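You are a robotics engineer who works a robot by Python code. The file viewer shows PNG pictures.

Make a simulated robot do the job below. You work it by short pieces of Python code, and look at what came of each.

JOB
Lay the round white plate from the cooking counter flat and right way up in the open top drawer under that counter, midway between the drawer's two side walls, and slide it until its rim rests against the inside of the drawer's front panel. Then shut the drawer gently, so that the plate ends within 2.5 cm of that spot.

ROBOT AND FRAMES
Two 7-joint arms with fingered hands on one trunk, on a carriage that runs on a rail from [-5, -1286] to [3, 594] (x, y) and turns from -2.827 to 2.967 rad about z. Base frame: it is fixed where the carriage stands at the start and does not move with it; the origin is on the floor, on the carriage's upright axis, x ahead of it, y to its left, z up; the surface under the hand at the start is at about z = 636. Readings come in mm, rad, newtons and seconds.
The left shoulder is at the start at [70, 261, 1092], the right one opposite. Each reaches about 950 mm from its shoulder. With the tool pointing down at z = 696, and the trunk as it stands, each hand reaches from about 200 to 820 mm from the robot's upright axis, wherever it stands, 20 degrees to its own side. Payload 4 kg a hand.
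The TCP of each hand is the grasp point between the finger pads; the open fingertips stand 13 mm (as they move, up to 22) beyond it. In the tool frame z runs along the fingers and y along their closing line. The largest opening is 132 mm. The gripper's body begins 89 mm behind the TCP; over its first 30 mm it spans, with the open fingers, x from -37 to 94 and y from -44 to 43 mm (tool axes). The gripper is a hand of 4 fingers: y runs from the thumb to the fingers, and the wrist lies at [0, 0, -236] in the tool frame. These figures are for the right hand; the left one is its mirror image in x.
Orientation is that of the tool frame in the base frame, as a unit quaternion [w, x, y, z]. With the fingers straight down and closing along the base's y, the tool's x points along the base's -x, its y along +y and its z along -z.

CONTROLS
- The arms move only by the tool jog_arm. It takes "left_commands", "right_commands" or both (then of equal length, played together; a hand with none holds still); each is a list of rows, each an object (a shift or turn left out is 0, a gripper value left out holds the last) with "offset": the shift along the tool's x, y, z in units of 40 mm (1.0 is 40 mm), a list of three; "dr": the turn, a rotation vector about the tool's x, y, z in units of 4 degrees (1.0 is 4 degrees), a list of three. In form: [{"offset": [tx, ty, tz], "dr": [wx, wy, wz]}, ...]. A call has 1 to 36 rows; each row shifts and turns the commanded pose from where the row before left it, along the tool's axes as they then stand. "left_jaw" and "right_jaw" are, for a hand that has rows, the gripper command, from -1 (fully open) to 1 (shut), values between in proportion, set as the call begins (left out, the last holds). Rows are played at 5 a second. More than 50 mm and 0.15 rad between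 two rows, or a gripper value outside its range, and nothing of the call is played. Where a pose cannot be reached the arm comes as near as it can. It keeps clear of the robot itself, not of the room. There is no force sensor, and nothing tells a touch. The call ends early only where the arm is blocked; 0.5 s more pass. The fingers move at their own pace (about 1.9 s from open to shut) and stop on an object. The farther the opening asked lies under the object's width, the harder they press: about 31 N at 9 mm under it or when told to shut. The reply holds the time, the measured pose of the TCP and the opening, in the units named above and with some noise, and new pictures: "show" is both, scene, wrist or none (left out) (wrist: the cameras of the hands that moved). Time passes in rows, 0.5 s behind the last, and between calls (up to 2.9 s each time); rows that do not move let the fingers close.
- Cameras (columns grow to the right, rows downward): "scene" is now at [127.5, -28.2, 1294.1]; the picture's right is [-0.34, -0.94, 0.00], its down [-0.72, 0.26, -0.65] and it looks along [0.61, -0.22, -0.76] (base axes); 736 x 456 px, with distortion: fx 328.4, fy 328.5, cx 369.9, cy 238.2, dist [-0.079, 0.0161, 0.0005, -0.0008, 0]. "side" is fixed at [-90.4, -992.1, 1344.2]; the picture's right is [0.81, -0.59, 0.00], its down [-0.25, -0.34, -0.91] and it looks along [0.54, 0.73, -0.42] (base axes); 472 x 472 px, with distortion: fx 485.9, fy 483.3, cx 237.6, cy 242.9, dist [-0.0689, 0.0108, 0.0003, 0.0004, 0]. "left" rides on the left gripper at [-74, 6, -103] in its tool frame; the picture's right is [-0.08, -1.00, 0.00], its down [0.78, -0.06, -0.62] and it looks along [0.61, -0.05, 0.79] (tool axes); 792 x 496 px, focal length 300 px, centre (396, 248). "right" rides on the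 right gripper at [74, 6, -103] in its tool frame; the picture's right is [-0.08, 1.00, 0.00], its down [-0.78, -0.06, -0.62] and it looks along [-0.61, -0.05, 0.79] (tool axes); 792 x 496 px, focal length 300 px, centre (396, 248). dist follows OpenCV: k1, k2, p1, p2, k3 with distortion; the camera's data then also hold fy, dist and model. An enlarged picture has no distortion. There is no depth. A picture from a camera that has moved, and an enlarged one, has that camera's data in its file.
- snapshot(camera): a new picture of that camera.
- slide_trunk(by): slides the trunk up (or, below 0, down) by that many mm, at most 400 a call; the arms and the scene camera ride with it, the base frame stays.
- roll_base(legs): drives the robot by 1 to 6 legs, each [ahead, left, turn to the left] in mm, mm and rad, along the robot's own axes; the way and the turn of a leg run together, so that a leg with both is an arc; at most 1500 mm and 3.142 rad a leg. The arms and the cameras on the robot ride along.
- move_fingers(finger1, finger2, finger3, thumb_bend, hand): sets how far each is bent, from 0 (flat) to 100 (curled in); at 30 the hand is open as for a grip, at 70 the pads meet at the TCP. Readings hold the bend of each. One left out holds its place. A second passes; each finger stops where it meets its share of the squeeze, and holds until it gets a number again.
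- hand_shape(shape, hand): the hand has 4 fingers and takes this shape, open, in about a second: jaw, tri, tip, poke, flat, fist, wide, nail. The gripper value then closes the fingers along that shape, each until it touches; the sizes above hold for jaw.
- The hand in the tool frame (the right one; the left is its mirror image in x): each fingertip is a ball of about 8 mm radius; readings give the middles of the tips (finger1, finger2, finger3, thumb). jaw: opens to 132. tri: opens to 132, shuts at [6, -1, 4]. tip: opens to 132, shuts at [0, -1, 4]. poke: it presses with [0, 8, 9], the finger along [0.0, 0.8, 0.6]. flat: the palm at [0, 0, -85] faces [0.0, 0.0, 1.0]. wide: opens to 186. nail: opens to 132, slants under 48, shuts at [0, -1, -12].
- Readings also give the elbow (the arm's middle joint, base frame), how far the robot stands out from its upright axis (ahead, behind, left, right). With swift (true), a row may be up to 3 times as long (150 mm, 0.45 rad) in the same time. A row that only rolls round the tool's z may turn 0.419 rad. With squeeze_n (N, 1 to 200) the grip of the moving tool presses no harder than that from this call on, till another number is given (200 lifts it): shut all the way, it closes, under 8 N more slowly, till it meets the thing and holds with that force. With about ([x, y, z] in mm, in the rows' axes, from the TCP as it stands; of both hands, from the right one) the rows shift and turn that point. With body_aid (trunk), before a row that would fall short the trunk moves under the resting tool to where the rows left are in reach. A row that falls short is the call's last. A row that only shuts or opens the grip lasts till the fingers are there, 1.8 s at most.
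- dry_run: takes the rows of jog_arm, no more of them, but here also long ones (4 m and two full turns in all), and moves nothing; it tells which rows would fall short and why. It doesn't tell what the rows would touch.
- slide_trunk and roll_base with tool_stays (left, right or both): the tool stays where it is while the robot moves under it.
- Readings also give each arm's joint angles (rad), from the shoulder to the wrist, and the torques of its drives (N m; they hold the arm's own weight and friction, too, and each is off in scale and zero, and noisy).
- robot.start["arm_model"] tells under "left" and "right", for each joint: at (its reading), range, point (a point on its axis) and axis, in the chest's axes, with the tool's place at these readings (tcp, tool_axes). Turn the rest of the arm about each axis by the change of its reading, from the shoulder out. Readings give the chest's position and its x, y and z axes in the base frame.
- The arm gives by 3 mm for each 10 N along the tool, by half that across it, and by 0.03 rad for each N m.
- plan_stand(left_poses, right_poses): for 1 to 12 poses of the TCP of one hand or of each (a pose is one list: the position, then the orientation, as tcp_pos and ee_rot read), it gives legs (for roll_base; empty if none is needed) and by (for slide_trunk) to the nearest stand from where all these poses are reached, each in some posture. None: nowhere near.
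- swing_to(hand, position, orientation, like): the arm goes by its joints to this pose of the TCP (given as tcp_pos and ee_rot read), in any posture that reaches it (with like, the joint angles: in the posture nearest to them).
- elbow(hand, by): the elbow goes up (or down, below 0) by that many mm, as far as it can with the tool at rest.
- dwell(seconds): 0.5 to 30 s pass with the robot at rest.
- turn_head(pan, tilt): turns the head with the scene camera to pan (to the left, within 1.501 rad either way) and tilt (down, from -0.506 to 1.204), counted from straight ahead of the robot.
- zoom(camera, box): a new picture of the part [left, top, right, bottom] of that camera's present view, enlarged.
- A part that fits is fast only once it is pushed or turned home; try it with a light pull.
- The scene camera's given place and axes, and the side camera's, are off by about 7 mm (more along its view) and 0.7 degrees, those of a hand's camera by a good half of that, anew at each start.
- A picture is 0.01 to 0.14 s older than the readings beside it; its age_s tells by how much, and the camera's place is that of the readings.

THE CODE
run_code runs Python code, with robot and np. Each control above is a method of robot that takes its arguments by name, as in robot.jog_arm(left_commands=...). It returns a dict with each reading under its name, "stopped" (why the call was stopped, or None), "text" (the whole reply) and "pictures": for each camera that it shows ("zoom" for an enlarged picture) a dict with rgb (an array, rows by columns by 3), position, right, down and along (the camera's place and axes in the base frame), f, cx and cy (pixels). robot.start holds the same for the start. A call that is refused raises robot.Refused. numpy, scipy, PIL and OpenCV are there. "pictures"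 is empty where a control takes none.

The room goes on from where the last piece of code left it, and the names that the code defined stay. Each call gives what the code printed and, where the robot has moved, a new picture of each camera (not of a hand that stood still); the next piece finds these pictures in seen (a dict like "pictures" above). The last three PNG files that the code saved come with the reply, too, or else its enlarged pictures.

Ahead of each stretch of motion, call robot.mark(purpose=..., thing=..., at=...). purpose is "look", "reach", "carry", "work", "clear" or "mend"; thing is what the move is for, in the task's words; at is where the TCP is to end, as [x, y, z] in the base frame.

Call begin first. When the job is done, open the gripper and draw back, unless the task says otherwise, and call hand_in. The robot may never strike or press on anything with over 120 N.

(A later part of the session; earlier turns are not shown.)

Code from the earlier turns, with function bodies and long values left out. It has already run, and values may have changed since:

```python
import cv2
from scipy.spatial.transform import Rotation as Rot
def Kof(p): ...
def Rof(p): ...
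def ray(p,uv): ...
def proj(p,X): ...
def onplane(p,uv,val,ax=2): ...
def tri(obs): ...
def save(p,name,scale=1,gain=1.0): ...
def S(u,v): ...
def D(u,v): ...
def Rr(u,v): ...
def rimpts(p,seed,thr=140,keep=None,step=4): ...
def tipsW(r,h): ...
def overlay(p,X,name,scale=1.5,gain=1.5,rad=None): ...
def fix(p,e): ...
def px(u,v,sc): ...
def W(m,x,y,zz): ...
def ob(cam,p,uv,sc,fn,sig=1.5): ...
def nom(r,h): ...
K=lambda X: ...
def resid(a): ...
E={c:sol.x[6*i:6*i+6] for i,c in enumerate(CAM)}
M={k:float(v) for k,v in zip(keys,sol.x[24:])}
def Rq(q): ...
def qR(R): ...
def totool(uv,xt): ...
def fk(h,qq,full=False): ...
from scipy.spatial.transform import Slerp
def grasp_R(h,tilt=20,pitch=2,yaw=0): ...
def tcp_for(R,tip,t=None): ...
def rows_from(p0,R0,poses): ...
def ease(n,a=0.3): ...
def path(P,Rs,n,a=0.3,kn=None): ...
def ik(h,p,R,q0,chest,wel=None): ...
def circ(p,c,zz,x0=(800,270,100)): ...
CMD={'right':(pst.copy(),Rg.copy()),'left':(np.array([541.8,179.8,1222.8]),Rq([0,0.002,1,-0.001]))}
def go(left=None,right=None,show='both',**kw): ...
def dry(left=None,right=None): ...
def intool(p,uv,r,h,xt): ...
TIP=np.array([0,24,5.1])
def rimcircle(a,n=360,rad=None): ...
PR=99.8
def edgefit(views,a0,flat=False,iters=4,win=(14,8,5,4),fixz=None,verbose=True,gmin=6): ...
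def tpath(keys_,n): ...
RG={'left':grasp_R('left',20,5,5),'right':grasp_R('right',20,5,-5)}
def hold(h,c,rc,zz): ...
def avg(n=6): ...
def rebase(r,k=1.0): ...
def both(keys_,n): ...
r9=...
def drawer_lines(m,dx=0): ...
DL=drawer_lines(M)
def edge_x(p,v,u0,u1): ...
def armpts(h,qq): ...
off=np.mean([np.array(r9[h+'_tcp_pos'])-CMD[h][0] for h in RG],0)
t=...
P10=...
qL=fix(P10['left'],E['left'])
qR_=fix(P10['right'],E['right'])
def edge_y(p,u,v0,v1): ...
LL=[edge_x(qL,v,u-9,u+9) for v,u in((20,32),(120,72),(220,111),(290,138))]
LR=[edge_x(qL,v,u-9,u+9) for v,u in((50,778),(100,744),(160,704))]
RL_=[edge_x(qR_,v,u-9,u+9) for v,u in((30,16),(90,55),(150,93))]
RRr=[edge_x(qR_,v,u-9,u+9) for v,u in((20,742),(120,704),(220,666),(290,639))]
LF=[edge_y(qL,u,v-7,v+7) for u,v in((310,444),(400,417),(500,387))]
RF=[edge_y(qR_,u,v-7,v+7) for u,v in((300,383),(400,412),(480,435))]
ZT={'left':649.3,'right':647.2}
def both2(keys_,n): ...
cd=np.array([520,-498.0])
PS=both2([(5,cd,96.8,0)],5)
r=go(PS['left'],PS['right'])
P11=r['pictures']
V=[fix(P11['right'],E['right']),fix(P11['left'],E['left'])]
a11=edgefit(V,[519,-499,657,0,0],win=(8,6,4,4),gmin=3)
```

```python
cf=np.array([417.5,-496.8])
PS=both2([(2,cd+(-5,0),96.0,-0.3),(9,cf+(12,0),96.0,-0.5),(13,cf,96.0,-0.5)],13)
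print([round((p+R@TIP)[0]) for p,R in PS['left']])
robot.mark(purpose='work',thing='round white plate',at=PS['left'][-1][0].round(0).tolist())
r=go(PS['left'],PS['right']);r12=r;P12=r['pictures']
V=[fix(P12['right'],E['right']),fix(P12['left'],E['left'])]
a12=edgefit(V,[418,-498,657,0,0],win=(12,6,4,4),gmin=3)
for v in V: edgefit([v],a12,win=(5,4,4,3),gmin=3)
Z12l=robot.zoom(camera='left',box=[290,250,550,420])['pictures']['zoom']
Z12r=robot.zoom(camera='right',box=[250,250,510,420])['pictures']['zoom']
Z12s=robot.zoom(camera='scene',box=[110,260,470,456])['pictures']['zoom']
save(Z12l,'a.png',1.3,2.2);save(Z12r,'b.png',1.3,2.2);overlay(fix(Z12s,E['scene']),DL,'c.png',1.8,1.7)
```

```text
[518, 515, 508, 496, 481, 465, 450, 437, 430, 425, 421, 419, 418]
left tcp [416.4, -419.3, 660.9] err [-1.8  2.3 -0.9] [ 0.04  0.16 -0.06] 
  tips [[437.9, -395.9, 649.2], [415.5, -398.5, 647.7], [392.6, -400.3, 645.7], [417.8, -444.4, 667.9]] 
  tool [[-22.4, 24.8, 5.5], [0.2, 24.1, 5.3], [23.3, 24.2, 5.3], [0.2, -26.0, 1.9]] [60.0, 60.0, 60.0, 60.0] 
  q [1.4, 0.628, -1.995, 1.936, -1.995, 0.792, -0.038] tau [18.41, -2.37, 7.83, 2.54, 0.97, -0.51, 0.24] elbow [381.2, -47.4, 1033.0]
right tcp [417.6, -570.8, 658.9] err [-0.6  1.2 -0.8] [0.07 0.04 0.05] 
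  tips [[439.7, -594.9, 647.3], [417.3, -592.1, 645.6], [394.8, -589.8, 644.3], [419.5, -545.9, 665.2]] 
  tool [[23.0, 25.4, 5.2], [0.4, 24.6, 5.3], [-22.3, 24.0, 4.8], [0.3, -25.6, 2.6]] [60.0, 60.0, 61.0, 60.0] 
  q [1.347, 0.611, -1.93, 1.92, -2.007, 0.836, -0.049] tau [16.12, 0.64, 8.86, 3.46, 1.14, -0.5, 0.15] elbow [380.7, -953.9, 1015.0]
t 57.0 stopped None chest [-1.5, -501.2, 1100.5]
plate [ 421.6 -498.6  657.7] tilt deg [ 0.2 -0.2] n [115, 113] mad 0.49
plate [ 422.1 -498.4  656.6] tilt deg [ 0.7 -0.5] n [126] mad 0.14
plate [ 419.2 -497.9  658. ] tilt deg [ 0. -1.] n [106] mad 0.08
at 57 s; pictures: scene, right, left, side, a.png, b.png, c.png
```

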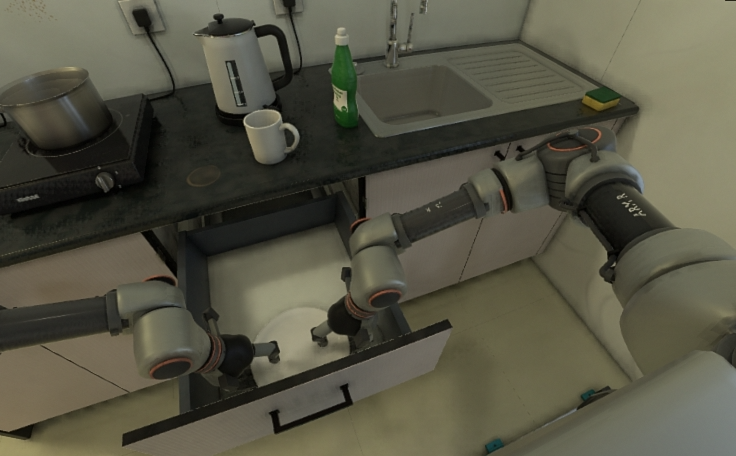

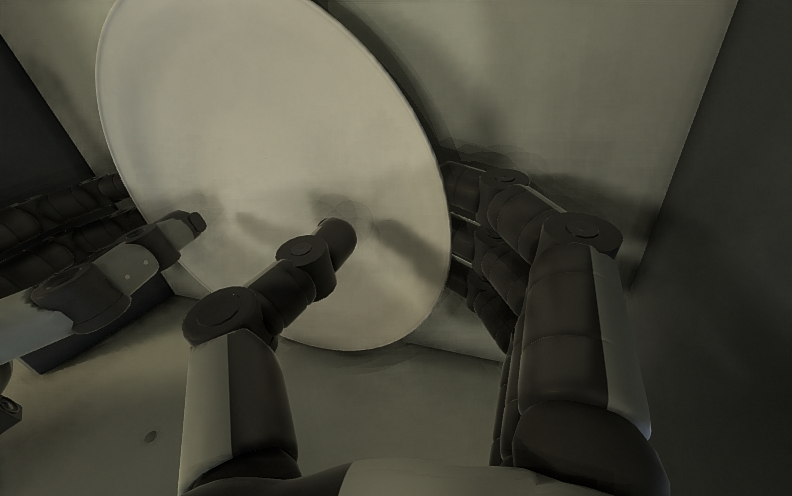

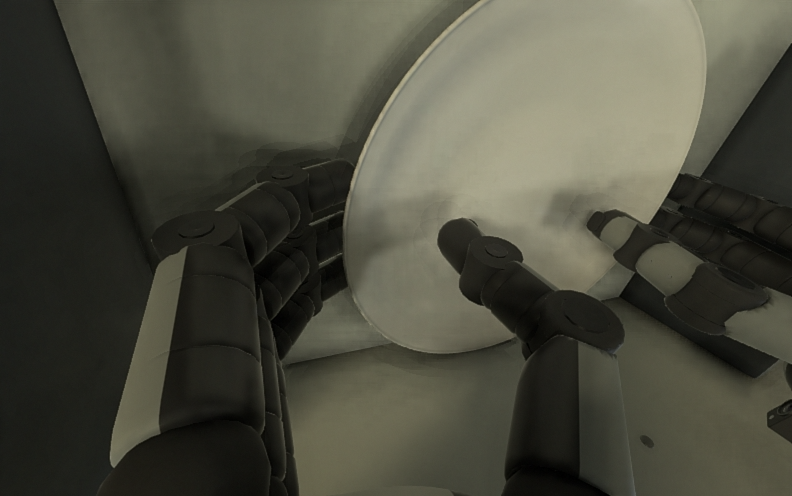

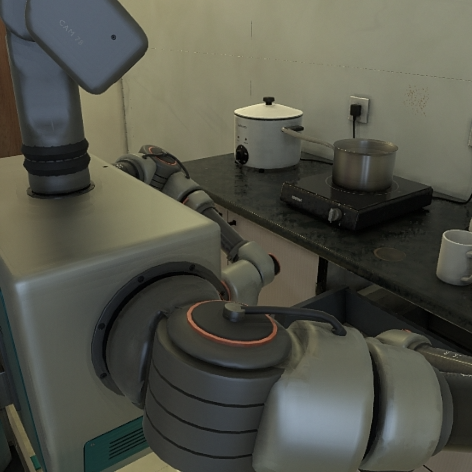

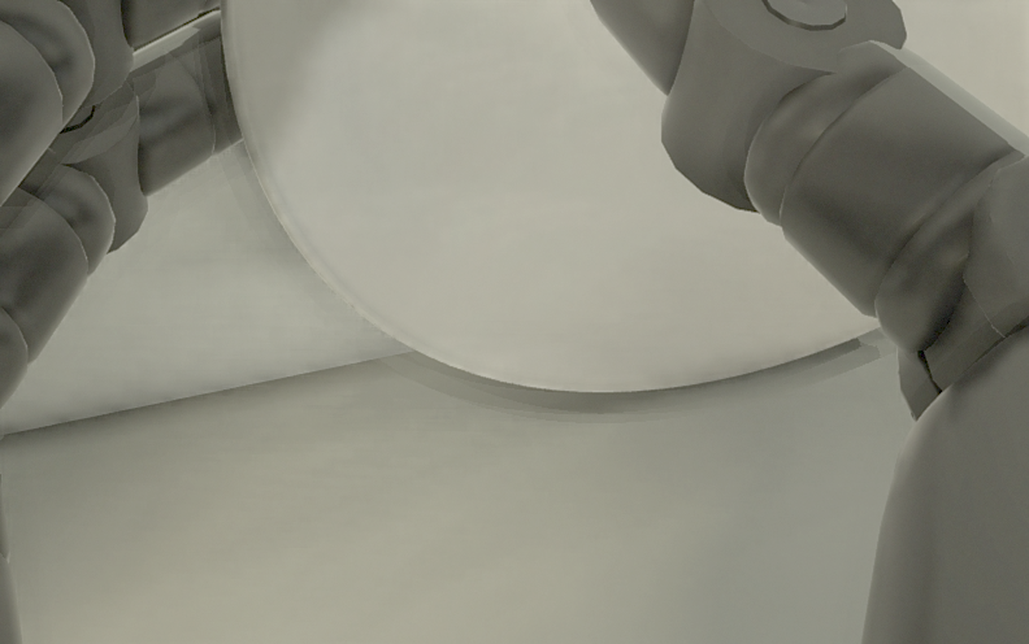

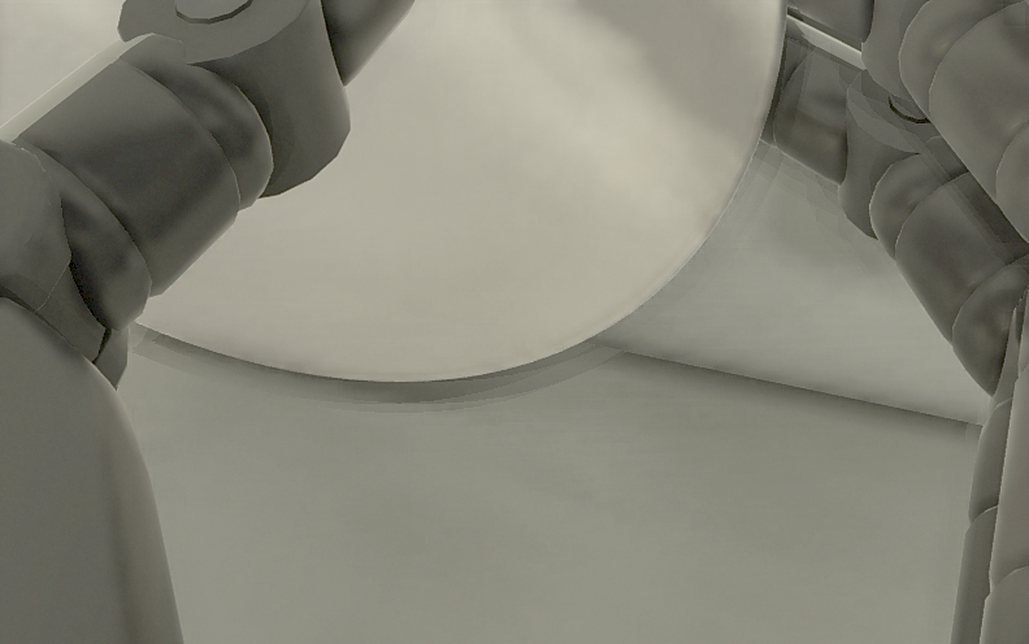

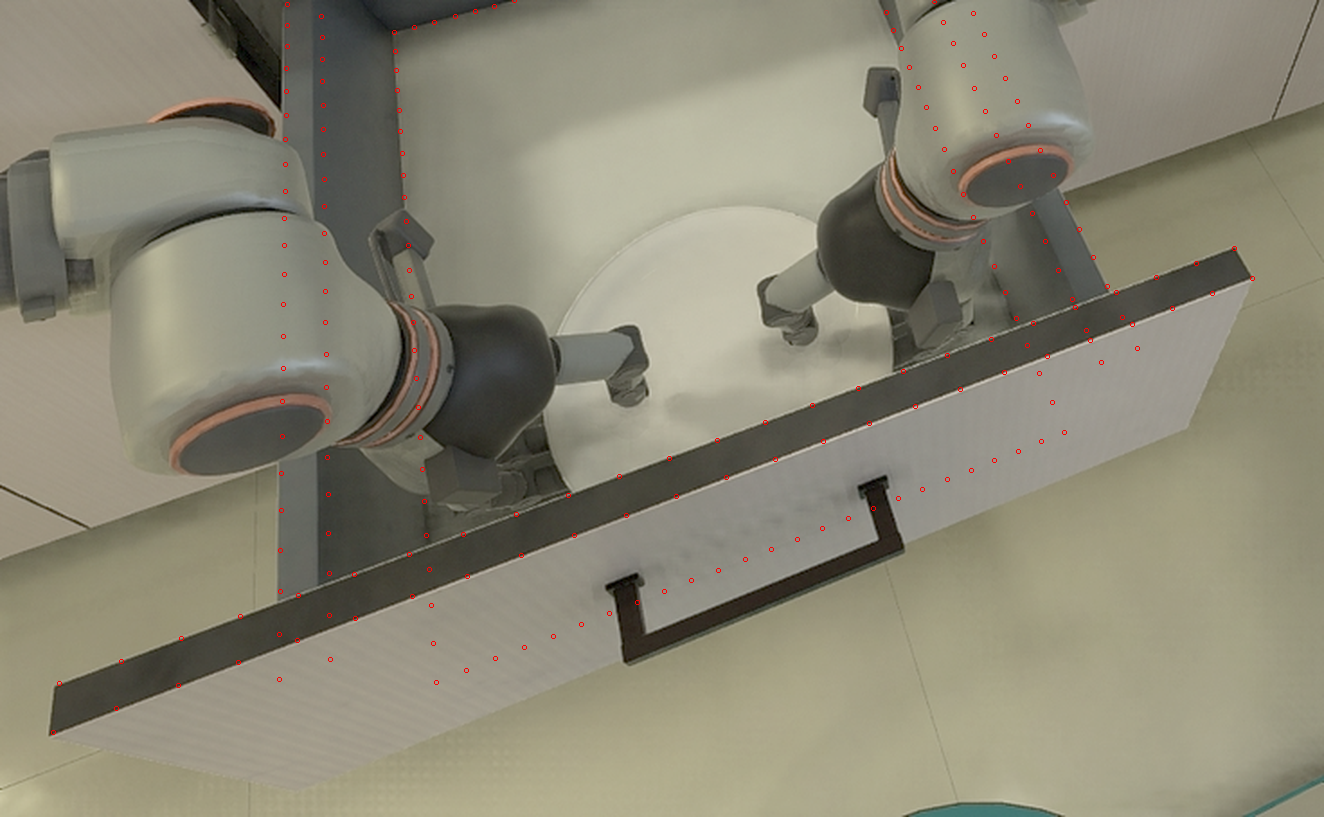

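```python
for nm,Z,cam,edge,rim in(('left',Z12l,'left',[(20,431),(150,406),(300,372)],[(520,384),(600,391),(680,386),(760,367),(830,343)]),('right',Z12r,'right',[(680,362),(800,388),(940,417)],[(200,347),(280,371),(360,381),(440,379),(520,367)])):
    q=fix(Z,E[cam])
    ed=[edge_y(q,int(u/1.3),int(v/1.3)-6,int(v/1.3)+6) for u,v in edge];rm=[edge_y(q,int(u/1.3),int(v/1.3)-7,int(v/1.3)+7) for u,v in rim]
    for zf in(635.5,636.5):
        print(nm,zf,'panel',onplane(q,ed,zf)[:,:2].round(1).tolist(),'\n   rim',onplane(q,rm,zf+20.5)[:,:2].round(1).tolist())
qL=fix(P12['left'],E['left']);qR_=fix(P12['right'],E['right'])
LL=[edge_x(qL,v,u-9,u+9) for v,u in((20,61),(120,97),(220,135))];LR=[edge_x(qL,v,u-9,u+9) for v,u in((60,780),(110,745),(160,712))]
RL_=[edge_x(qR_,v,u-9,u+9) for v,u in((50,16),(100,50),(150,84))];RRr=[edge_x(qR_,v,u-9,u+9) for v,u in((20,730),(120,694),(200,665))]
print(onplane(qL,LL,636)[:,1],onplane(qL,LR,636)[:,1],onplane(qR_,RL_,636)[:,1],onplane(qR_,RRr,636)[:,1])
```

```text
left 635.5 panel [[318.3, -374.6], [318.2, -394.9], [318.0, -420.4]] 
   rim [[330.4, -451.2], [323.4, -467.7], [319.6, -485.1], [318.9, -502.5], [320.5, -518.1]]
left 636.5 panel [[319.6, -374.6], [319.5, -394.7], [319.3, -420.0]] 
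   rim [[331.9, -450.4], [324.9, -466.8], [321.2, -484.0], [320.4, -501.3], [322.0, -516.7]]
right 635.5 panel [[320.9, -572.3], [320.8, -593.4], [320.7, -616.2]] 
   rim [[323.6, -483.6], [322.7, -501.6], [324.9, -519.1], [330.1, -536.4], [338.6, -552.9]]
right 636.5 panel [[322.2, -572.6], [322.1, -593.6], [322.0, -616.3]] 
   rim [[325.1, -485.0], [324.3, -502.8], [326.4, -520.1], [331.6, -537.2], [340.0, -553.5]]
[-325.943 -325.711 -327.086] [-672.237 -672.111 -672.123] [-326.545 -326.476 -325.854] [-671.861 -671.672 -671.44 ]
at 57 s; pictures: none, as the robot has not moved
```

```python
def push_R(pitch,yaw=0):
    c,sn=np.cos(np.radians(pitch)),np.sin(np.radians(pitch))
    return Rot.from_euler('z',yaw,degrees=True).as_matrix()@np.array([[0,1,0],[c,0,sn],[sn,0,-c]]).T
def H(h,c,rc,dz): return (hold(h,c,rc,ZT[h]+dz),RG[h])
c1_=cf+(-3,0)
relL=tpath([(0,*CMD['left']),(2,*H('left',c1_,98,-0.5)),(5,*H('left',c1_,114,0)),(8,*H('left',c1_+(5,0),116,45)),(12,*H('left',c1_+(20,0),135,170)),(17,*H('left',c1_+(35,0),225,250))],17)
Rtop=push_R(0,-60)
ptop=np.array([400,-590,885.])
relR=tpath([(0,*CMD['right']),(2,*H('right',c1_,98,-0.5)),(5,*H('right',c1_,114,0)),(8,*H('right',c1_+(5,0),116,45)),(12,*H('right',c1_+(8,0),118,165)),(17,ptop,Rtop)],17)
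for (a,Ra),(b,Rb) in zip(relL,relR): print((a+Ra@TIP).round(0),(b+Rb@TIP).round(0))
dry(relL,relR)
CON=np.array([0,52,-30.])
def at_handle(x,pitch,y=-505,zz=743): 
    R=push_R(pitch);return (np.array([x,y,zz])-R@CON,R)
appR=tpath([(0,ptop,Rtop),(6,(245,-560,865),push_R(0,-15)),(9,(208,-530,825),push_R(0,0)),(14,*at_handle(258,0))],14)
lowrel=relR[::3]+[relR[-1]]
dry([relL[-1]]*(1+14+8),[relR[-1]]+appR+[at_handle(x,p) for x,p in((280,1),(330,5),(400,11),(460,16),(520,16),(580,16),(640,16),(695,16))])
qq=np.array(r12['right_joint angles']);ch=np.array([-2,-501.5,1102])
for p,R in [relR[-1]]+appR[1::2]+[at_handle(400,11),at_handle(695,16)]:
    qq,e=ik('right',p,R,qq,ch);print(p.round(0),qq.round(2),round(e,1),{k:v.round(0).tolist() for k,v in armpts('right',qq).items()})
```

```text
[ 416. -400.  649.] [ 416. -593.  647.]
[ 414. -399.  649.] [ 414. -595.  647.]
[ 414. -394.  649.] [ 414. -599.  647.]
[ 414. -387.  649.] [ 414. -606.  647.]
[ 414. -383.  649.] [ 414. -611.  647.]
[ 415. -382.  657.] [ 416. -612.  655.]
[ 417. -382.  674.] [ 418. -612.  672.]
[ 420. -381.  694.] [ 420. -613.  692.]
[ 422. -379.  721.] [ 421. -613.  719.]
[ 426. -374.  756.] [ 422. -614.  753.]
[ 431. -369.  791.] [ 422. -615.  787.]
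[ 434. -362.  819.] [ 422. -615.  812.]
[ 438. -348.  841.] [ 421. -615.  830.]
[ 442. -325.  863.] [ 419. -615.  849.]
[ 446. -300.  881.] [ 416. -613.  864.]
[ 448. -280.  894.] [ 413. -612.  876.]
[ 450. -272.  899.] [ 412. -611.  880.]
every row is in reach
left fingertips at the last pose, as now bent (base frame): [[473.0, -268.0, 901.0], [450.0, -271.0, 900.0], [427.0, -273.0, 898.0], [452.0, -317.0, 918.0]]
right fingertips at the last pose, as now bent (base frame): [[431.0, -601.0, 881.0], [411.0, -612.0, 881.0], [391.0, -623.0, 881.0], [386.0, -568.0, 883.0]]
every row is in reach
left fingertips at the last pose, as now bent (base frame): [[473.0, -268.0, 901.0], [450.0, -271.0, 900.0], [427.0, -273.0, 898.0], [452.0, -317.0, 919.0]]
right fingertips at the last pose, as now bent (base frame): [[677.0, -482.0, 702.0], [677.0, -505.0, 702.0], [676.0, -528.0, 702.0], [628.0, -505.0, 690.0]]
[ 400. -590.  885.] [ 1.77  0.52 -1.74  2.01 -1.45  1.43 -0.62] 0.0 {'wrist': [400.0, -590.0, 1121.0], 'fore_end': [465.0, -596.0, 1121.0], 'cap': [500.0, -600.0, 1121.0], 'elbow': [402.0, -920.0, 1163.0]}
[ 367. -585.  882.] [ 1.76  0.49 -1.73  2.1  -1.46  1.43 -0.67] 0.0 {'wrist': [367.0, -585.0, 1119.0], 'fore_end': [432.0, -584.0, 1119.0], 'cap': [467.0, -584.0, 1119.0], 'elbow': [405.0, -912.0, 1163.0]}
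[ 299. -574.  875.] [ 1.75  0.4  -1.71  2.26 -1.49  1.41 -0.75] 0.0 {'wrist': [300.0, -574.0, 1112.0], 'fore_end': [362.0, -557.0, 1112.0], 'cap': [396.0, -548.0, 1112.0], 'elbow': [418.0, -880.0, 1162.0]}
[ 245. -560.  865.] [ 1.73  0.26 -1.71  2.35 -1.52  1.39 -0.8 ] 0.0 {'wrist': [245.0, -560.0, 1101.0], 'fore_end': [302.0, -529.0, 1101.0], 'cap': [333.0, -512.0, 1101.0], 'elbow': [432.0, -829.0, 1158.0]}
[ 214. -539.  841.] [ 1.69  0.12 -1.74  2.35 -1.59  1.38 -0.87] 0.0 {'wrist': [214.0, -539.0, 1078.0], 'fore_end': [266.0, -500.0, 1078.0], 'cap': [293.0, -478.0, 1078.0], 'elbow': [440.0, -775.0, 1142.0]}
[ 207. -523.  803.] [ 1.62  0.04 -1.82  2.31 -1.7   1.35 -0.87] 0.0 {'wrist': [207.0, -523.0, 1039.0], 'fore_end': [257.0, -481.0, 1039.0], 'cap': [284.0, -458.0, 1039.0], 'elbow': [441.0, -746.0, 1114.0]}
[ 206. -511.  745.] [ 1.52 -0.01 -1.94  2.22 -1.84  1.31 -0.86] 0.0 {'wrist': [206.0, -511.0, 981.0], 'fore_end': [256.0, -468.0, 981.0], 'cap': [282.0, -445.0, 981.0], 'elbow': [439.0, -729.0, 1073.0]}
[ 206. -505.  713.] [ 1.47 -0.03 -2.    2.17 -1.9   1.29 -0.87] 0.0 {'wrist': [206.0, -505.0, 949.0], 'fore_end': [255.0, -463.0, 949.0], 'cap': [282.0, -440.0, 949.0], 'elbow': [436.0, -722.0, 1052.0]}
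[ 355. -505.  704.] [ 1.58  0.09 -2.04  1.97 -1.95  1.21 -1.14] 0.0 {'wrist': [310.0, -505.0, 936.0], 'fore_end': [367.0, -478.0, 947.0], 'cap': [399.0, -463.0, 953.0], 'elbow': [442.0, -768.0, 1091.0]}
[ 653. -505.  700.] [ 1.47  0.11 -1.91  1.06 -1.75  1.07 -2.07] 0.0 {'wrist': [588.0, -505.0, 927.0], 'fore_end': [643.0, -536.0, 943.0], 'cap': [672.0, -553.0, 951.0], 'elbow': [439.0, -773.0, 1054.0]}
at 57 s; pictures: scene, side
```

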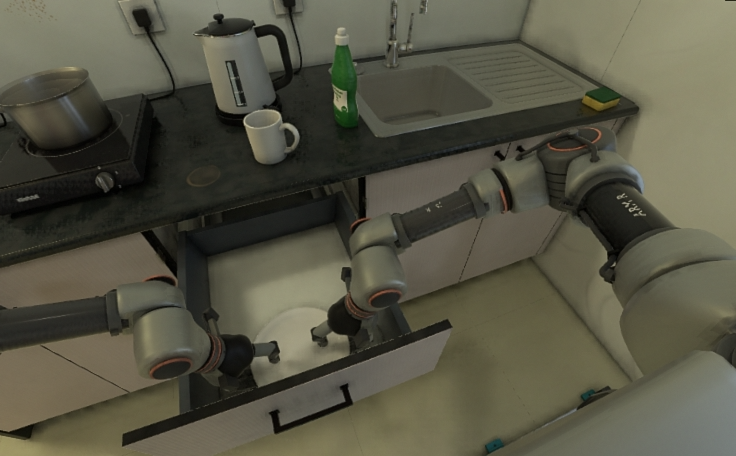

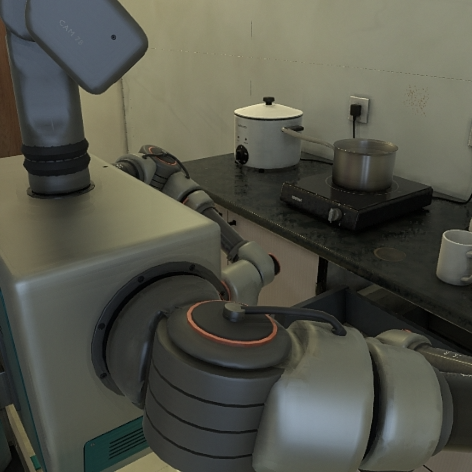

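```python
robot.mark(purpose='clear',thing='round white plate',at=ptop.round(0).tolist())
r=go(relL,relR);r13=r;P13=r['pictures']
Z13s=robot.zoom(camera='scene',box=[170,260,430,420])['pictures']['zoom']
V=[fix(P13['right'],E['right']),fix(P13['left'],E['left']),fix(Z13s,E['scene'])]
for v in V:
    try: edgefit([v],[419,-498.5,656.5,0,0],flat=True,fixz=656.5,win=(10,6,4,4),gmin=2)
    except Exception as e: print(e)
rc_=rimcircle([419,-498.5,656.5,0,0],48)
overlay(V[0],np.r_[rc_,DL],'a.png',1.6,1.8);overlay(V[1],np.r_[rc_,DL],'b.png',1.6,1.8);overlay(V[2],rc_,'c.png',1.5,1.4)
```

```text
Traceback (most recent call last):
  File "code39", line 3, in <module>
    r=go(relL,relR);r13=r;P13=r['pictures']
  File "code18", line 6, in go
    r=robot.jog_arm(show=show,**a,**kw)
Refused: row 14 steps farther than a row can; nothing moved
at 57 s; pictures: scene, side
```

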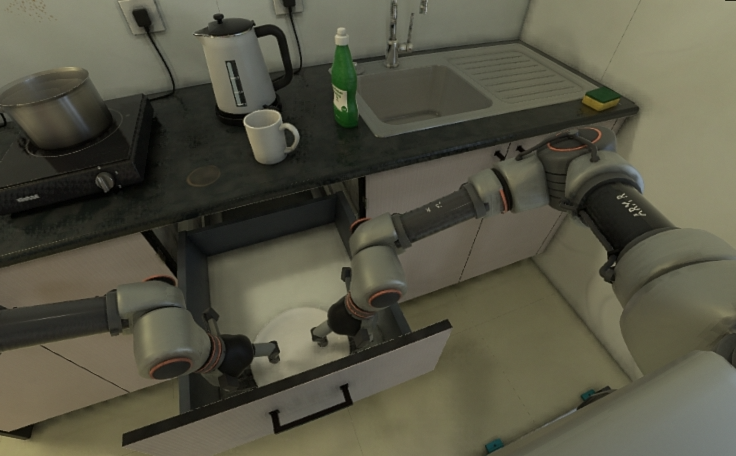

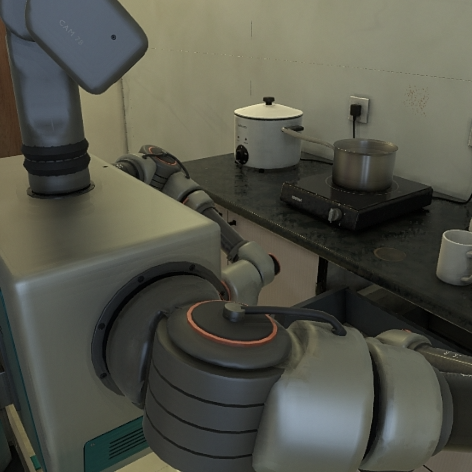

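```python
def steps(h,ps):
    rw=rows_from(*CMD[h],ps);return max(np.linalg.norm(x['offset'])*40 for x in rw).round(1),max(np.radians(np.linalg.norm(x['dr'])*4) for x in rw).round(3)
relL=tpath([(0,*CMD['left']),(2,*H('left',c1_,98,-0.5)),(5,*H('left',c1_,114,0)),(8,*H('left',c1_+(5,0),116,45)),(12,*H('left',c1_+(20,0),135,165)),(18,*H('left',c1_+(35,0),225,240))],18)
ptop=np.array([400,-590,875.]);Rtop=push_R(0,-65)
Rmid=Slerp([0,1],Rot.from_matrix([RG['right'],Rtop]))(0.3).as_matrix()
relR=tpath([(0,*CMD['right']),(2,*H('right',c1_,98,-0.5)),(5,*H('right',c1_,114,0)),(8,*H('right',c1_+(5,0),116,45)),(12,H('right',c1_+(6,0),118,155)[0],Rmid),(18,ptop,Rtop)],18)
print(steps('left',relL),steps('right',relR))
robot.mark(purpose='clear',thing='round white plate',at=ptop.round(0).tolist())
r=go(relL,relR);r13=r;P13=r['pictures']
Z13s=robot.zoom(camera='scene',box=[170,260,430,420])['pictures']['zoom']
V=[fix(P13['right'],E['right']),fix(P13['left'],E['left']),fix(Z13s,E['scene'])]
for v in V:
    try: edgefit([v],[419,-498.5,656.5,0,0],flat=True,fixz=656.5,win=(10,6,4,4),gmin=2)
    except Exception as e: print(e)
rc_=rimcircle([419,-498.5,656.5,0,0],48)
overlay(V[0],np.r_[rc_,DL],'a.png',1.6,1.8);overlay(V[1],np.r_[rc_,DL],'b.png',1.6,1.8);overlay(V[2],rc_,'c.png',1.5,1.4)
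```

```text
(np.float64(34.9), np.float64(0.0)) (np.float64(31.9), np.float64(0.097))
left tcp [451.7, -291.6, 901.2] err [ 1.5  1.  -1.1] [ 0.04  0.16 -0.06] 
  tips [[473.2, -268.2, 889.5], [450.8, -270.8, 888.0], [427.9, -272.6, 886.0], [453.1, -316.7, 908.2]] 
  tool [[-22.4, 24.8, 5.5], [0.2, 24.1, 5.3], [23.3, 24.2, 5.3], [0.2, -26.0, 1.9]] [60.0, 60.0, 60.0, 60.0] 
  q [1.819, 1.096, -1.838, 2.072, -1.384, 1.136, -0.569] tau [15.56, -4.19, 8.24, -0.56, 0.79, -0.16, 0.27] elbow [263.7, 75.8, 1146.1]
right tcp [399.2, -591.0, 875.9] err [-0.8 -1.   0.9] [ 0.05 -0.22  0.07] 
  tips [[430.8, -604.3, 870.8], [409.6, -612.9, 871.3], [389.2, -622.2, 871.0], [388.6, -567.7, 873.3]] 
  tool [[23.0, 25.4, 5.2], [0.1, 24.2, 4.6], [-22.3, 24.0, 4.8], [0.3, -25.6, 2.6]] [60.0, 60.0, 60.0, 60.0] 
  q [1.812, 0.501, -1.826, 2.016, -1.44, 1.358, -0.538] tau [16.45, -0.18, 9.25, -1.72, 0.86, -0.12, 0.11] elbow [398.7, -917.0, 1176.6]
t 61.1 stopped None chest [-1.9, -501.0, 1103.0]
plate [ 423.7 -496.5  656.5] tilt deg [0. 0.] n [108] mad 0.04
plate [ 419.1 -498.1  656.5] tilt deg [0. 0.] n [174] mad 0.01
plate [ 420.3 -495.2  656.5] tilt deg [0. 0.] n [118] mad 0.28
at 61 s; pictures: scene, right, left, side, a.png, b.png, c.png
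```

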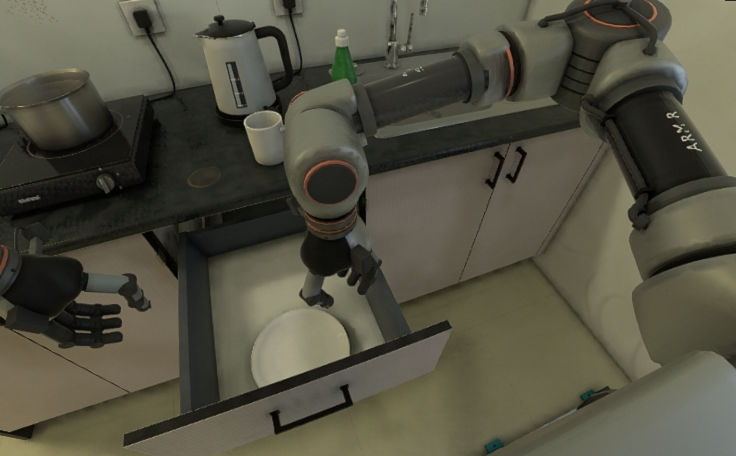

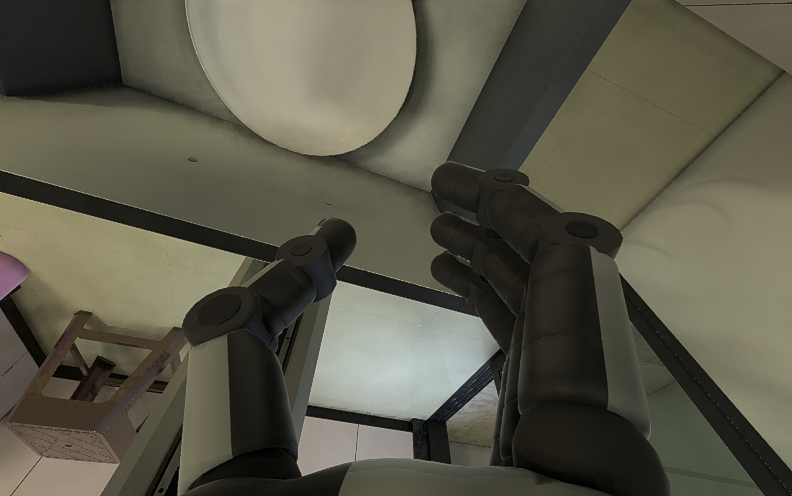

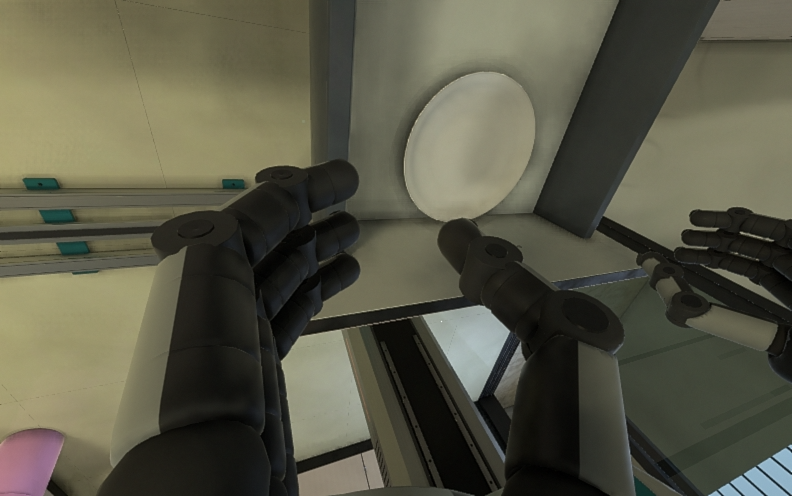

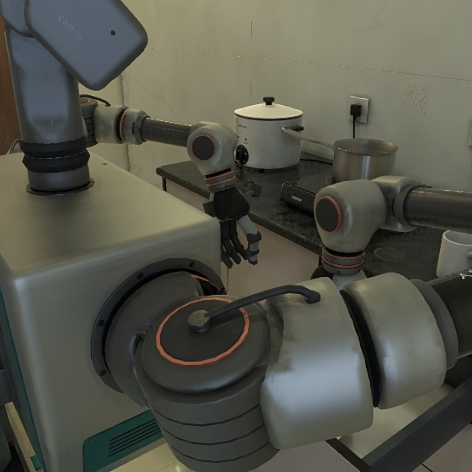

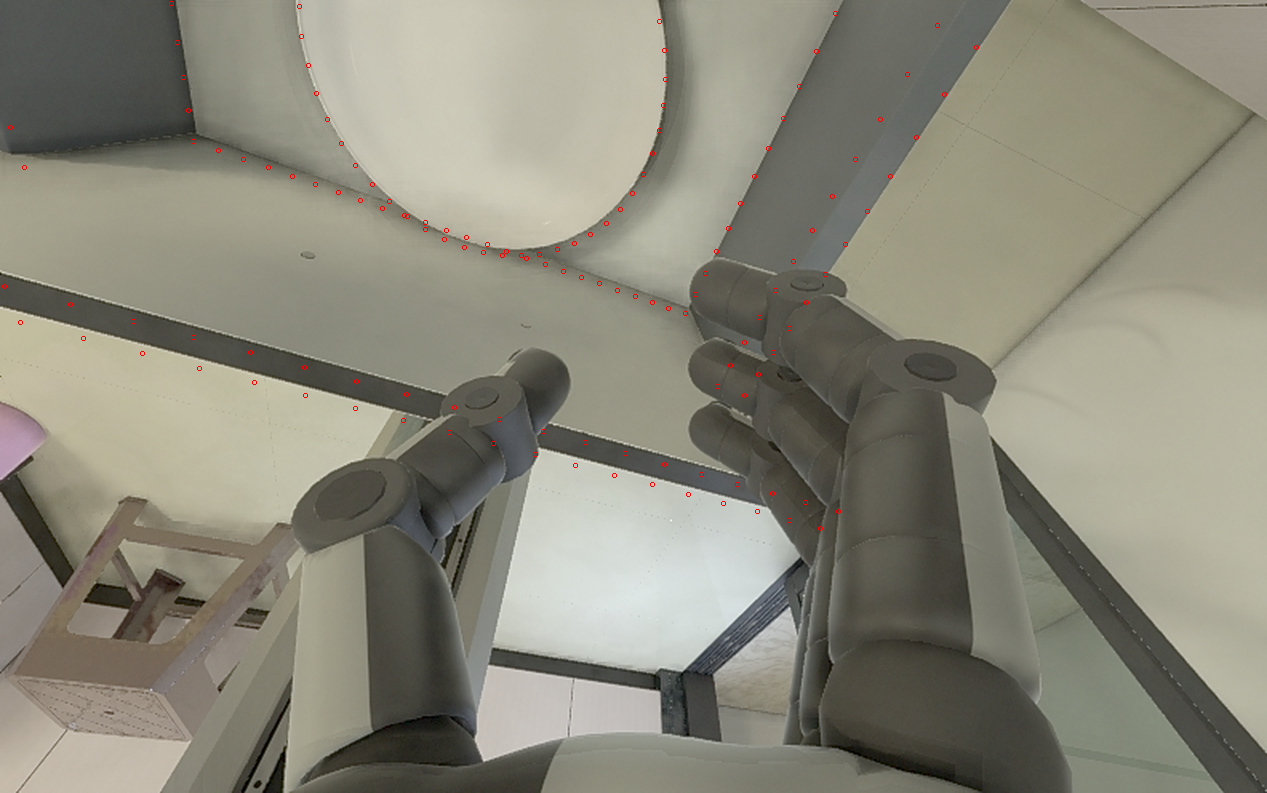

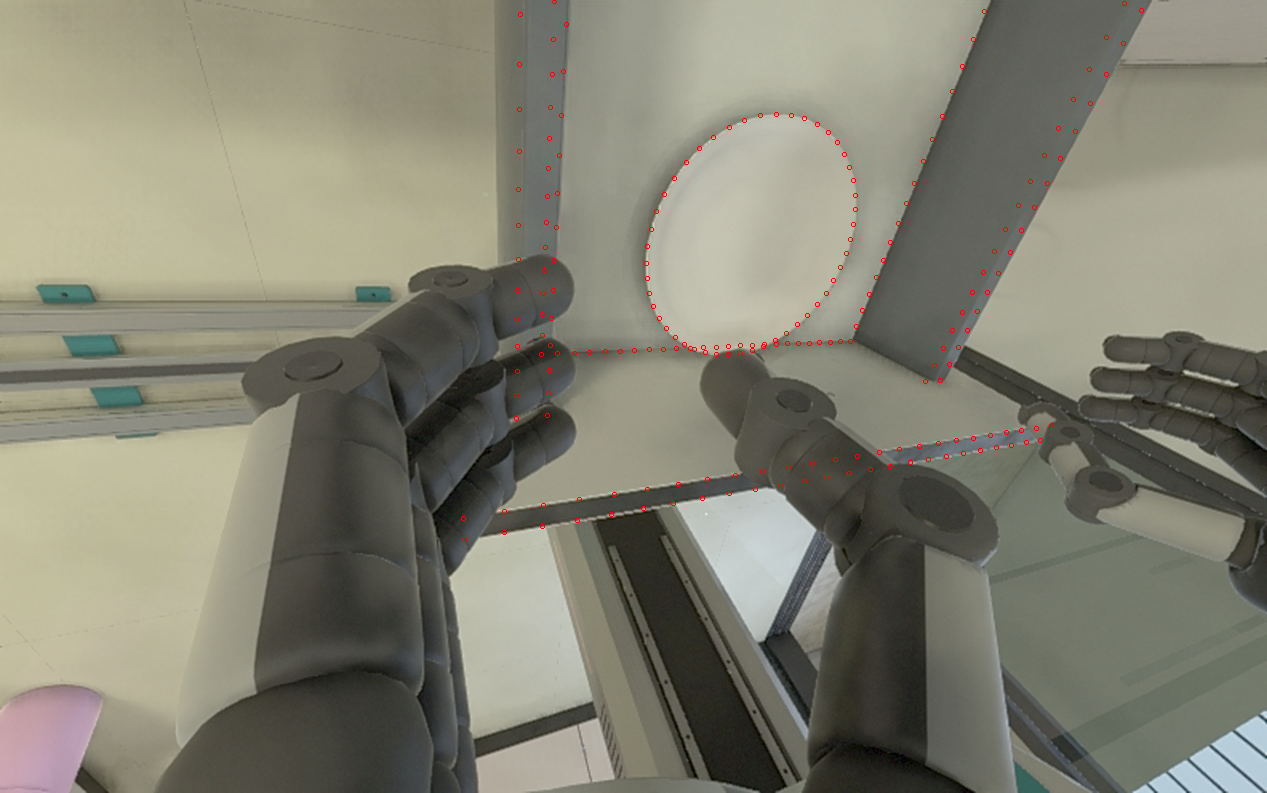

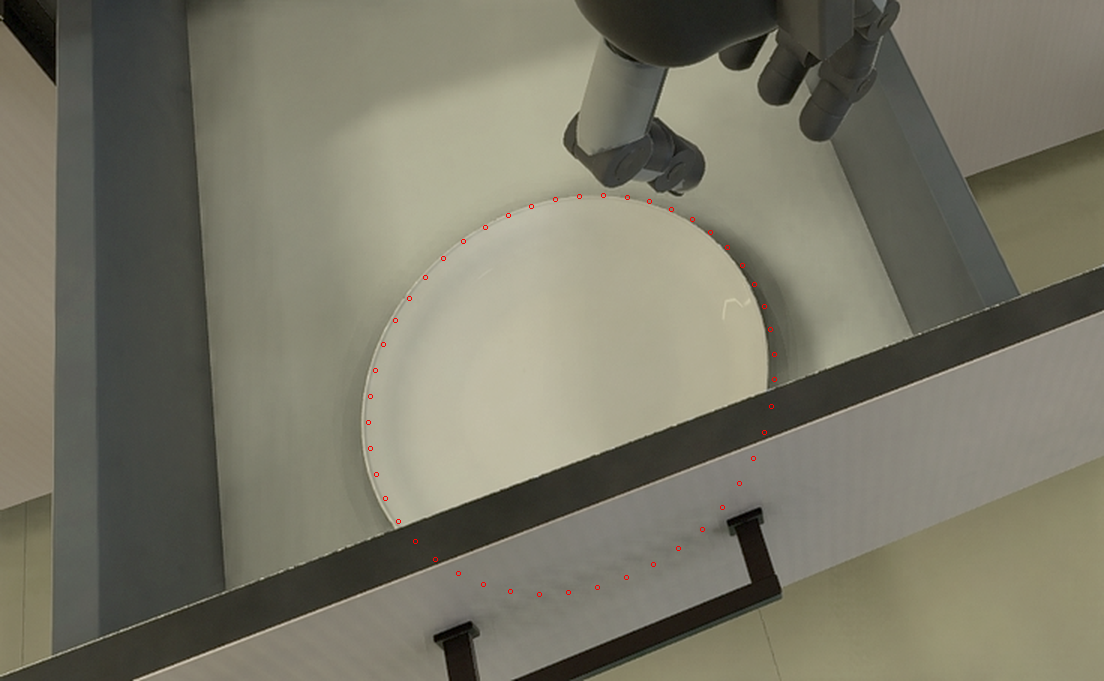

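```python
Z13r=robot.zoom(camera='right',box=[100,40,450,220])['pictures']['zoom']
q=fix(Z13r,E['right']);save(Z13r,'a.png',1.6,1.9)
ap=edgefit([q],[423,-497,656.5,0,0],flat=True,fixz=656.5,win=(6,4,4,3),gmin=2)
qR_=fix(P13['right'],E['right'])
fe=[edge_y(qR_,u,v-5,v+5) for u,v in((135,88),(160,97),(190,107),(390,178),(410,184))]
X=onplane(qR_,fe,636);print(X[:,:2].round(1));k=np.polyfit(X[:,1],X[:,0],1);print('panel x',np.polyval(k,ap[1]),'rim x',ap[0]-PR)
le=[edge_x(qR_,v,u-8,u+8) for v,u in((10,112),(40,116),(70,120))];re=[edge_x(qR_,v,u-8,u+8) for v,u in((30,511),(90,482),(140,457))]
print('walls',onplane(qR_,le,636)[:,1],onplane(qR_,re,636)[:,1])
appR=tpath([(0,*CMD['right']),(7,(243,-565,858),push_R(-4,-22)),(11,(197,-535,815),push_R(-6,-3)),(16,*at_handle(251,-6))],16)
print(steps('right',appR))
for p,R in appR: print(p.round(0),'PIP',(p+R@[0,59,-46.5]).round(0),'near tips',(p+R@[23,32,13]).round(0),'thumb',(p+R@[0,-65,-47]).round(0),'wrist',(p+R@[0,0,-236]).round(0))
dry(None,appR)
```

```text
plate [ 423.5 -496.8  656.5] tilt deg [0. 0.] n [101] mad 0.11
[[ 325.7 -335.5]
 [ 325.7 -358.6]
 [ 321.6 -387.2]
 [ 323.6 -614. ]
 [ 323.2 -640.8]]
panel x 323.81838900314585 rim x 323.7329978655811
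walls [-324.434 -324.371 -324.138] [-669.863 -669.4   -668.975]
(np.float64(30.6), np.float64(0.143))
[ 393. -589.  875.] PIP [ 420. -642.  921.] near tips [ 428. -607.  861.] thumb [ 364. -531.  922.] wrist [ 394. -590. 1111.]
[ 375. -587.  873.] PIP [ 406. -638.  919.] near tips [ 411. -602.  860.] thumb [ 341. -532.  921.] wrist [ 377. -589. 1109.]
[ 349. -584.  871.] PIP [ 386. -631.  917.] near tips [ 387. -595.  858.] thumb [ 310. -533.  920.] wrist [ 353. -587. 1107.]
[ 319. -580.  869.] PIP [ 363. -622.  913.] near tips [ 358. -585.  855.] thumb [ 274. -536.  918.] wrist [ 326. -585. 1105.]
[ 289. -575.  866.] PIP [ 339. -611.  909.] near tips [ 328. -575.  851.] thumb [ 239. -538.  916.] wrist [ 299. -581. 1101.]
[ 263. -570.  862.] PIP [ 317. -599.  905.] near tips [ 301. -565.  847.] thumb [ 208. -541.  913.] wrist [ 275. -576. 1098.]
[ 243. -565.  858.] PIP [ 301. -588.  900.] near tips [ 280. -555.  843.] thumb [ 186. -542.  909.] wrist [ 258. -571. 1093.]
[ 228. -559.  851.] PIP [ 288. -576.  893.] near tips [ 264. -545.  836.] thumb [ 169. -542.  904.] wrist [ 246. -564. 1087.]
[ 213. -551.  841.] PIP [ 275. -562.  882.] near tips [ 247. -534.  825.] thumb [ 153. -540.  894.] wrist [ 234. -555. 1076.]
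[ 202. -543.  829.] PIP [ 265. -549.  869.] near tips [ 234. -523.  812.] thumb [ 142. -537.  882.] wrist [ 225. -545. 1063.]
[ 197. -535.  815.] PIP [ 260. -538.  855.] near tips [ 229. -514.  799.] thumb [ 137. -532.  869.] wrist [ 222. -536. 1050.]
[ 197. -528.  796.] PIP [ 260. -530.  836.] near tips [ 228. -506.  780.] thumb [ 137. -526.  850.] wrist [ 221. -529. 1031.]
[ 196. -520.  771.] PIP [ 260. -521.  811.] near tips [ 227. -497.  755.] thumb [ 137. -518.  825.] wrist [ 221. -520. 1006.]
[ 196. -512.  746.] PIP [ 260. -513.  786.] near tips [ 227. -490.  730.] thumb [ 137. -512.  800.] wrist [ 221. -513.  981.]
[ 196. -507.  726.] PIP [ 260. -507.  767.] near tips [ 227. -484.  710.] thumb [ 136. -507.  780.] wrist [ 221. -507.  961.]
[ 196. -505.  719.] PIP [ 260. -505.  759.] near tips [ 227. -482.  702.] thumb [ 136. -505.  772.] wrist [ 221. -505.  953.]
every row is in reach
right fingertips at the last pose, as now bent (base frame): [[219.0, -482.0, 712.0], [218.0, -505.0, 712.0], [218.0, -528.0, 712.0], [169.0, -505.0, 719.0]]
at 61 s; pictures: scene, side, a.png
```

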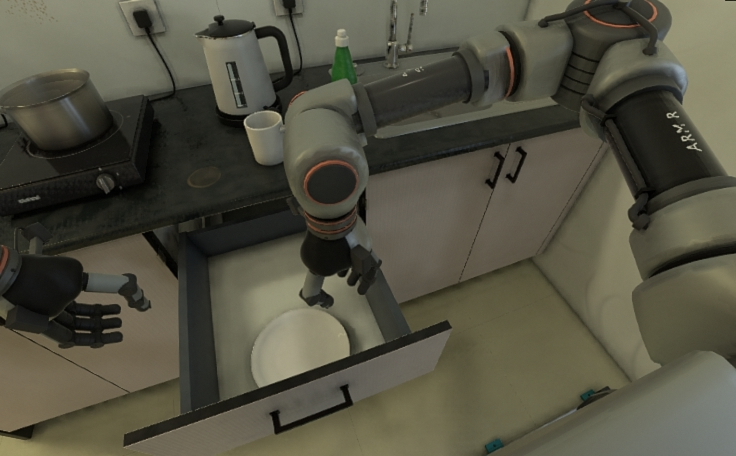

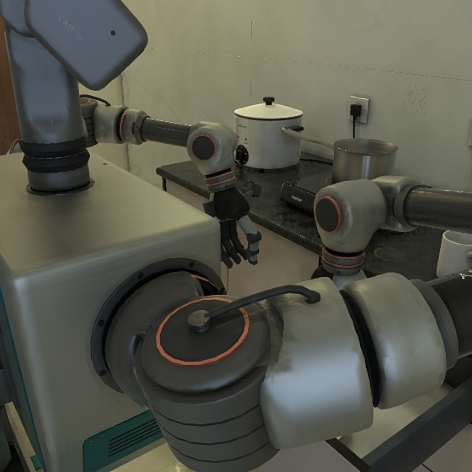

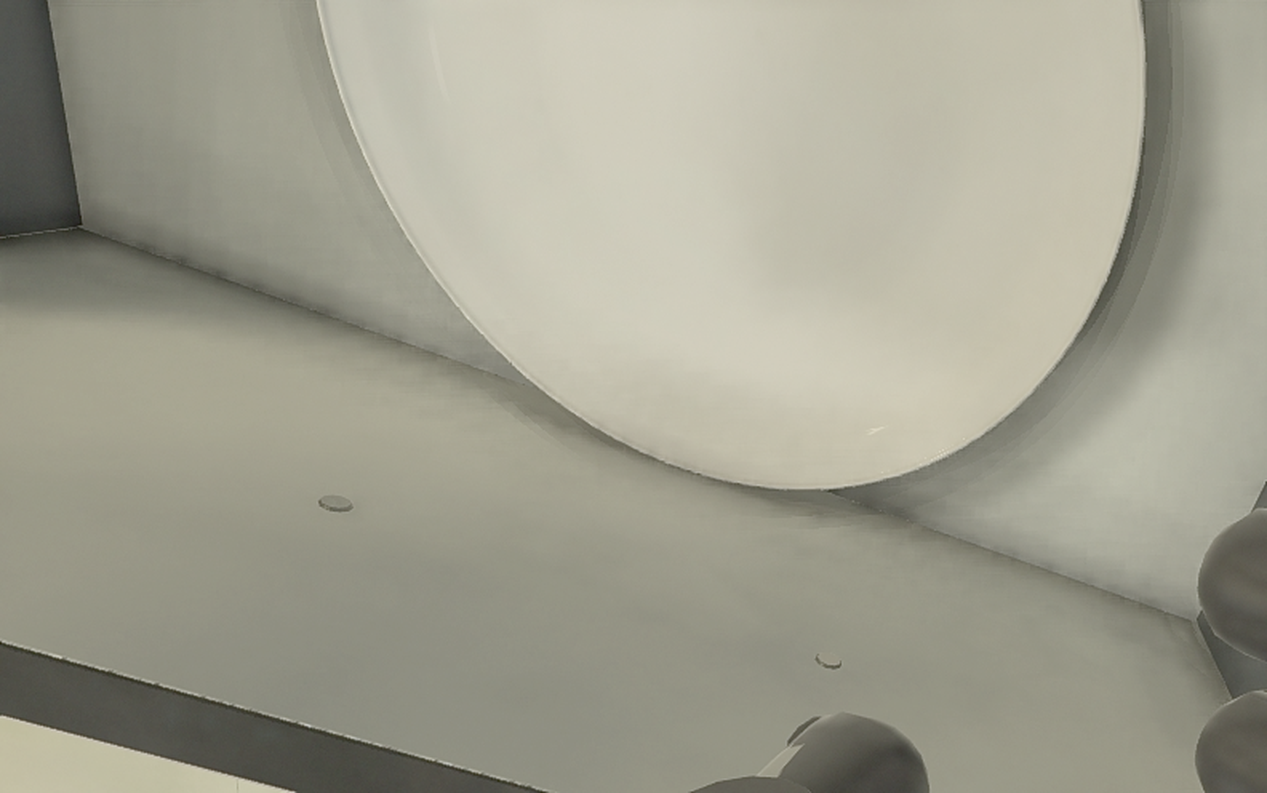

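```python
robot.mark(purpose='reach',thing='top drawer',at=appR[-1][0].round(0).tolist())
r=go(None,appR);r14=r;P14=r['pictures']
q=fix(P14['right'],E['right'])
hb=np.concatenate([np.linspace(W(M,269.6,-495.5-63,zz),W(M,269.6,-495.5+63,zz),10) for zz in(742.6,)])
overlay(q,hb,'a.png',1.6,1.9)
```

```text
right tcp [196.8, -506.6, 718.8] err [ 0.7 -1.6  0.2] [ 0.24  0.24 -0.09] 
  tips [[221.5, -483.6, 711.0], [220.4, -506.5, 711.6], [220.1, -528.9, 711.3], [171.1, -506.3, 719.0]] 
  tool [[23.0, 25.4, 5.2], [0.1, 24.2, 4.6], [-22.3, 24.0, 4.8], [0.3, -25.6, 2.6]] [60.0, 60.0, 60.0, 60.0] 
  q [1.494, 0.003, -2.0, 2.155, -1.792, 1.194, -0.96] tau [13.71, 0.1, 8.07, 2.77, 0.85, -0.07, 0.17] elbow [438.5, -738.0, 1058.9]
t 64.8 stopped None chest [-1.2, -501.8, 1099.6]
at 65 s; pictures: scene, right, side, a.png
```

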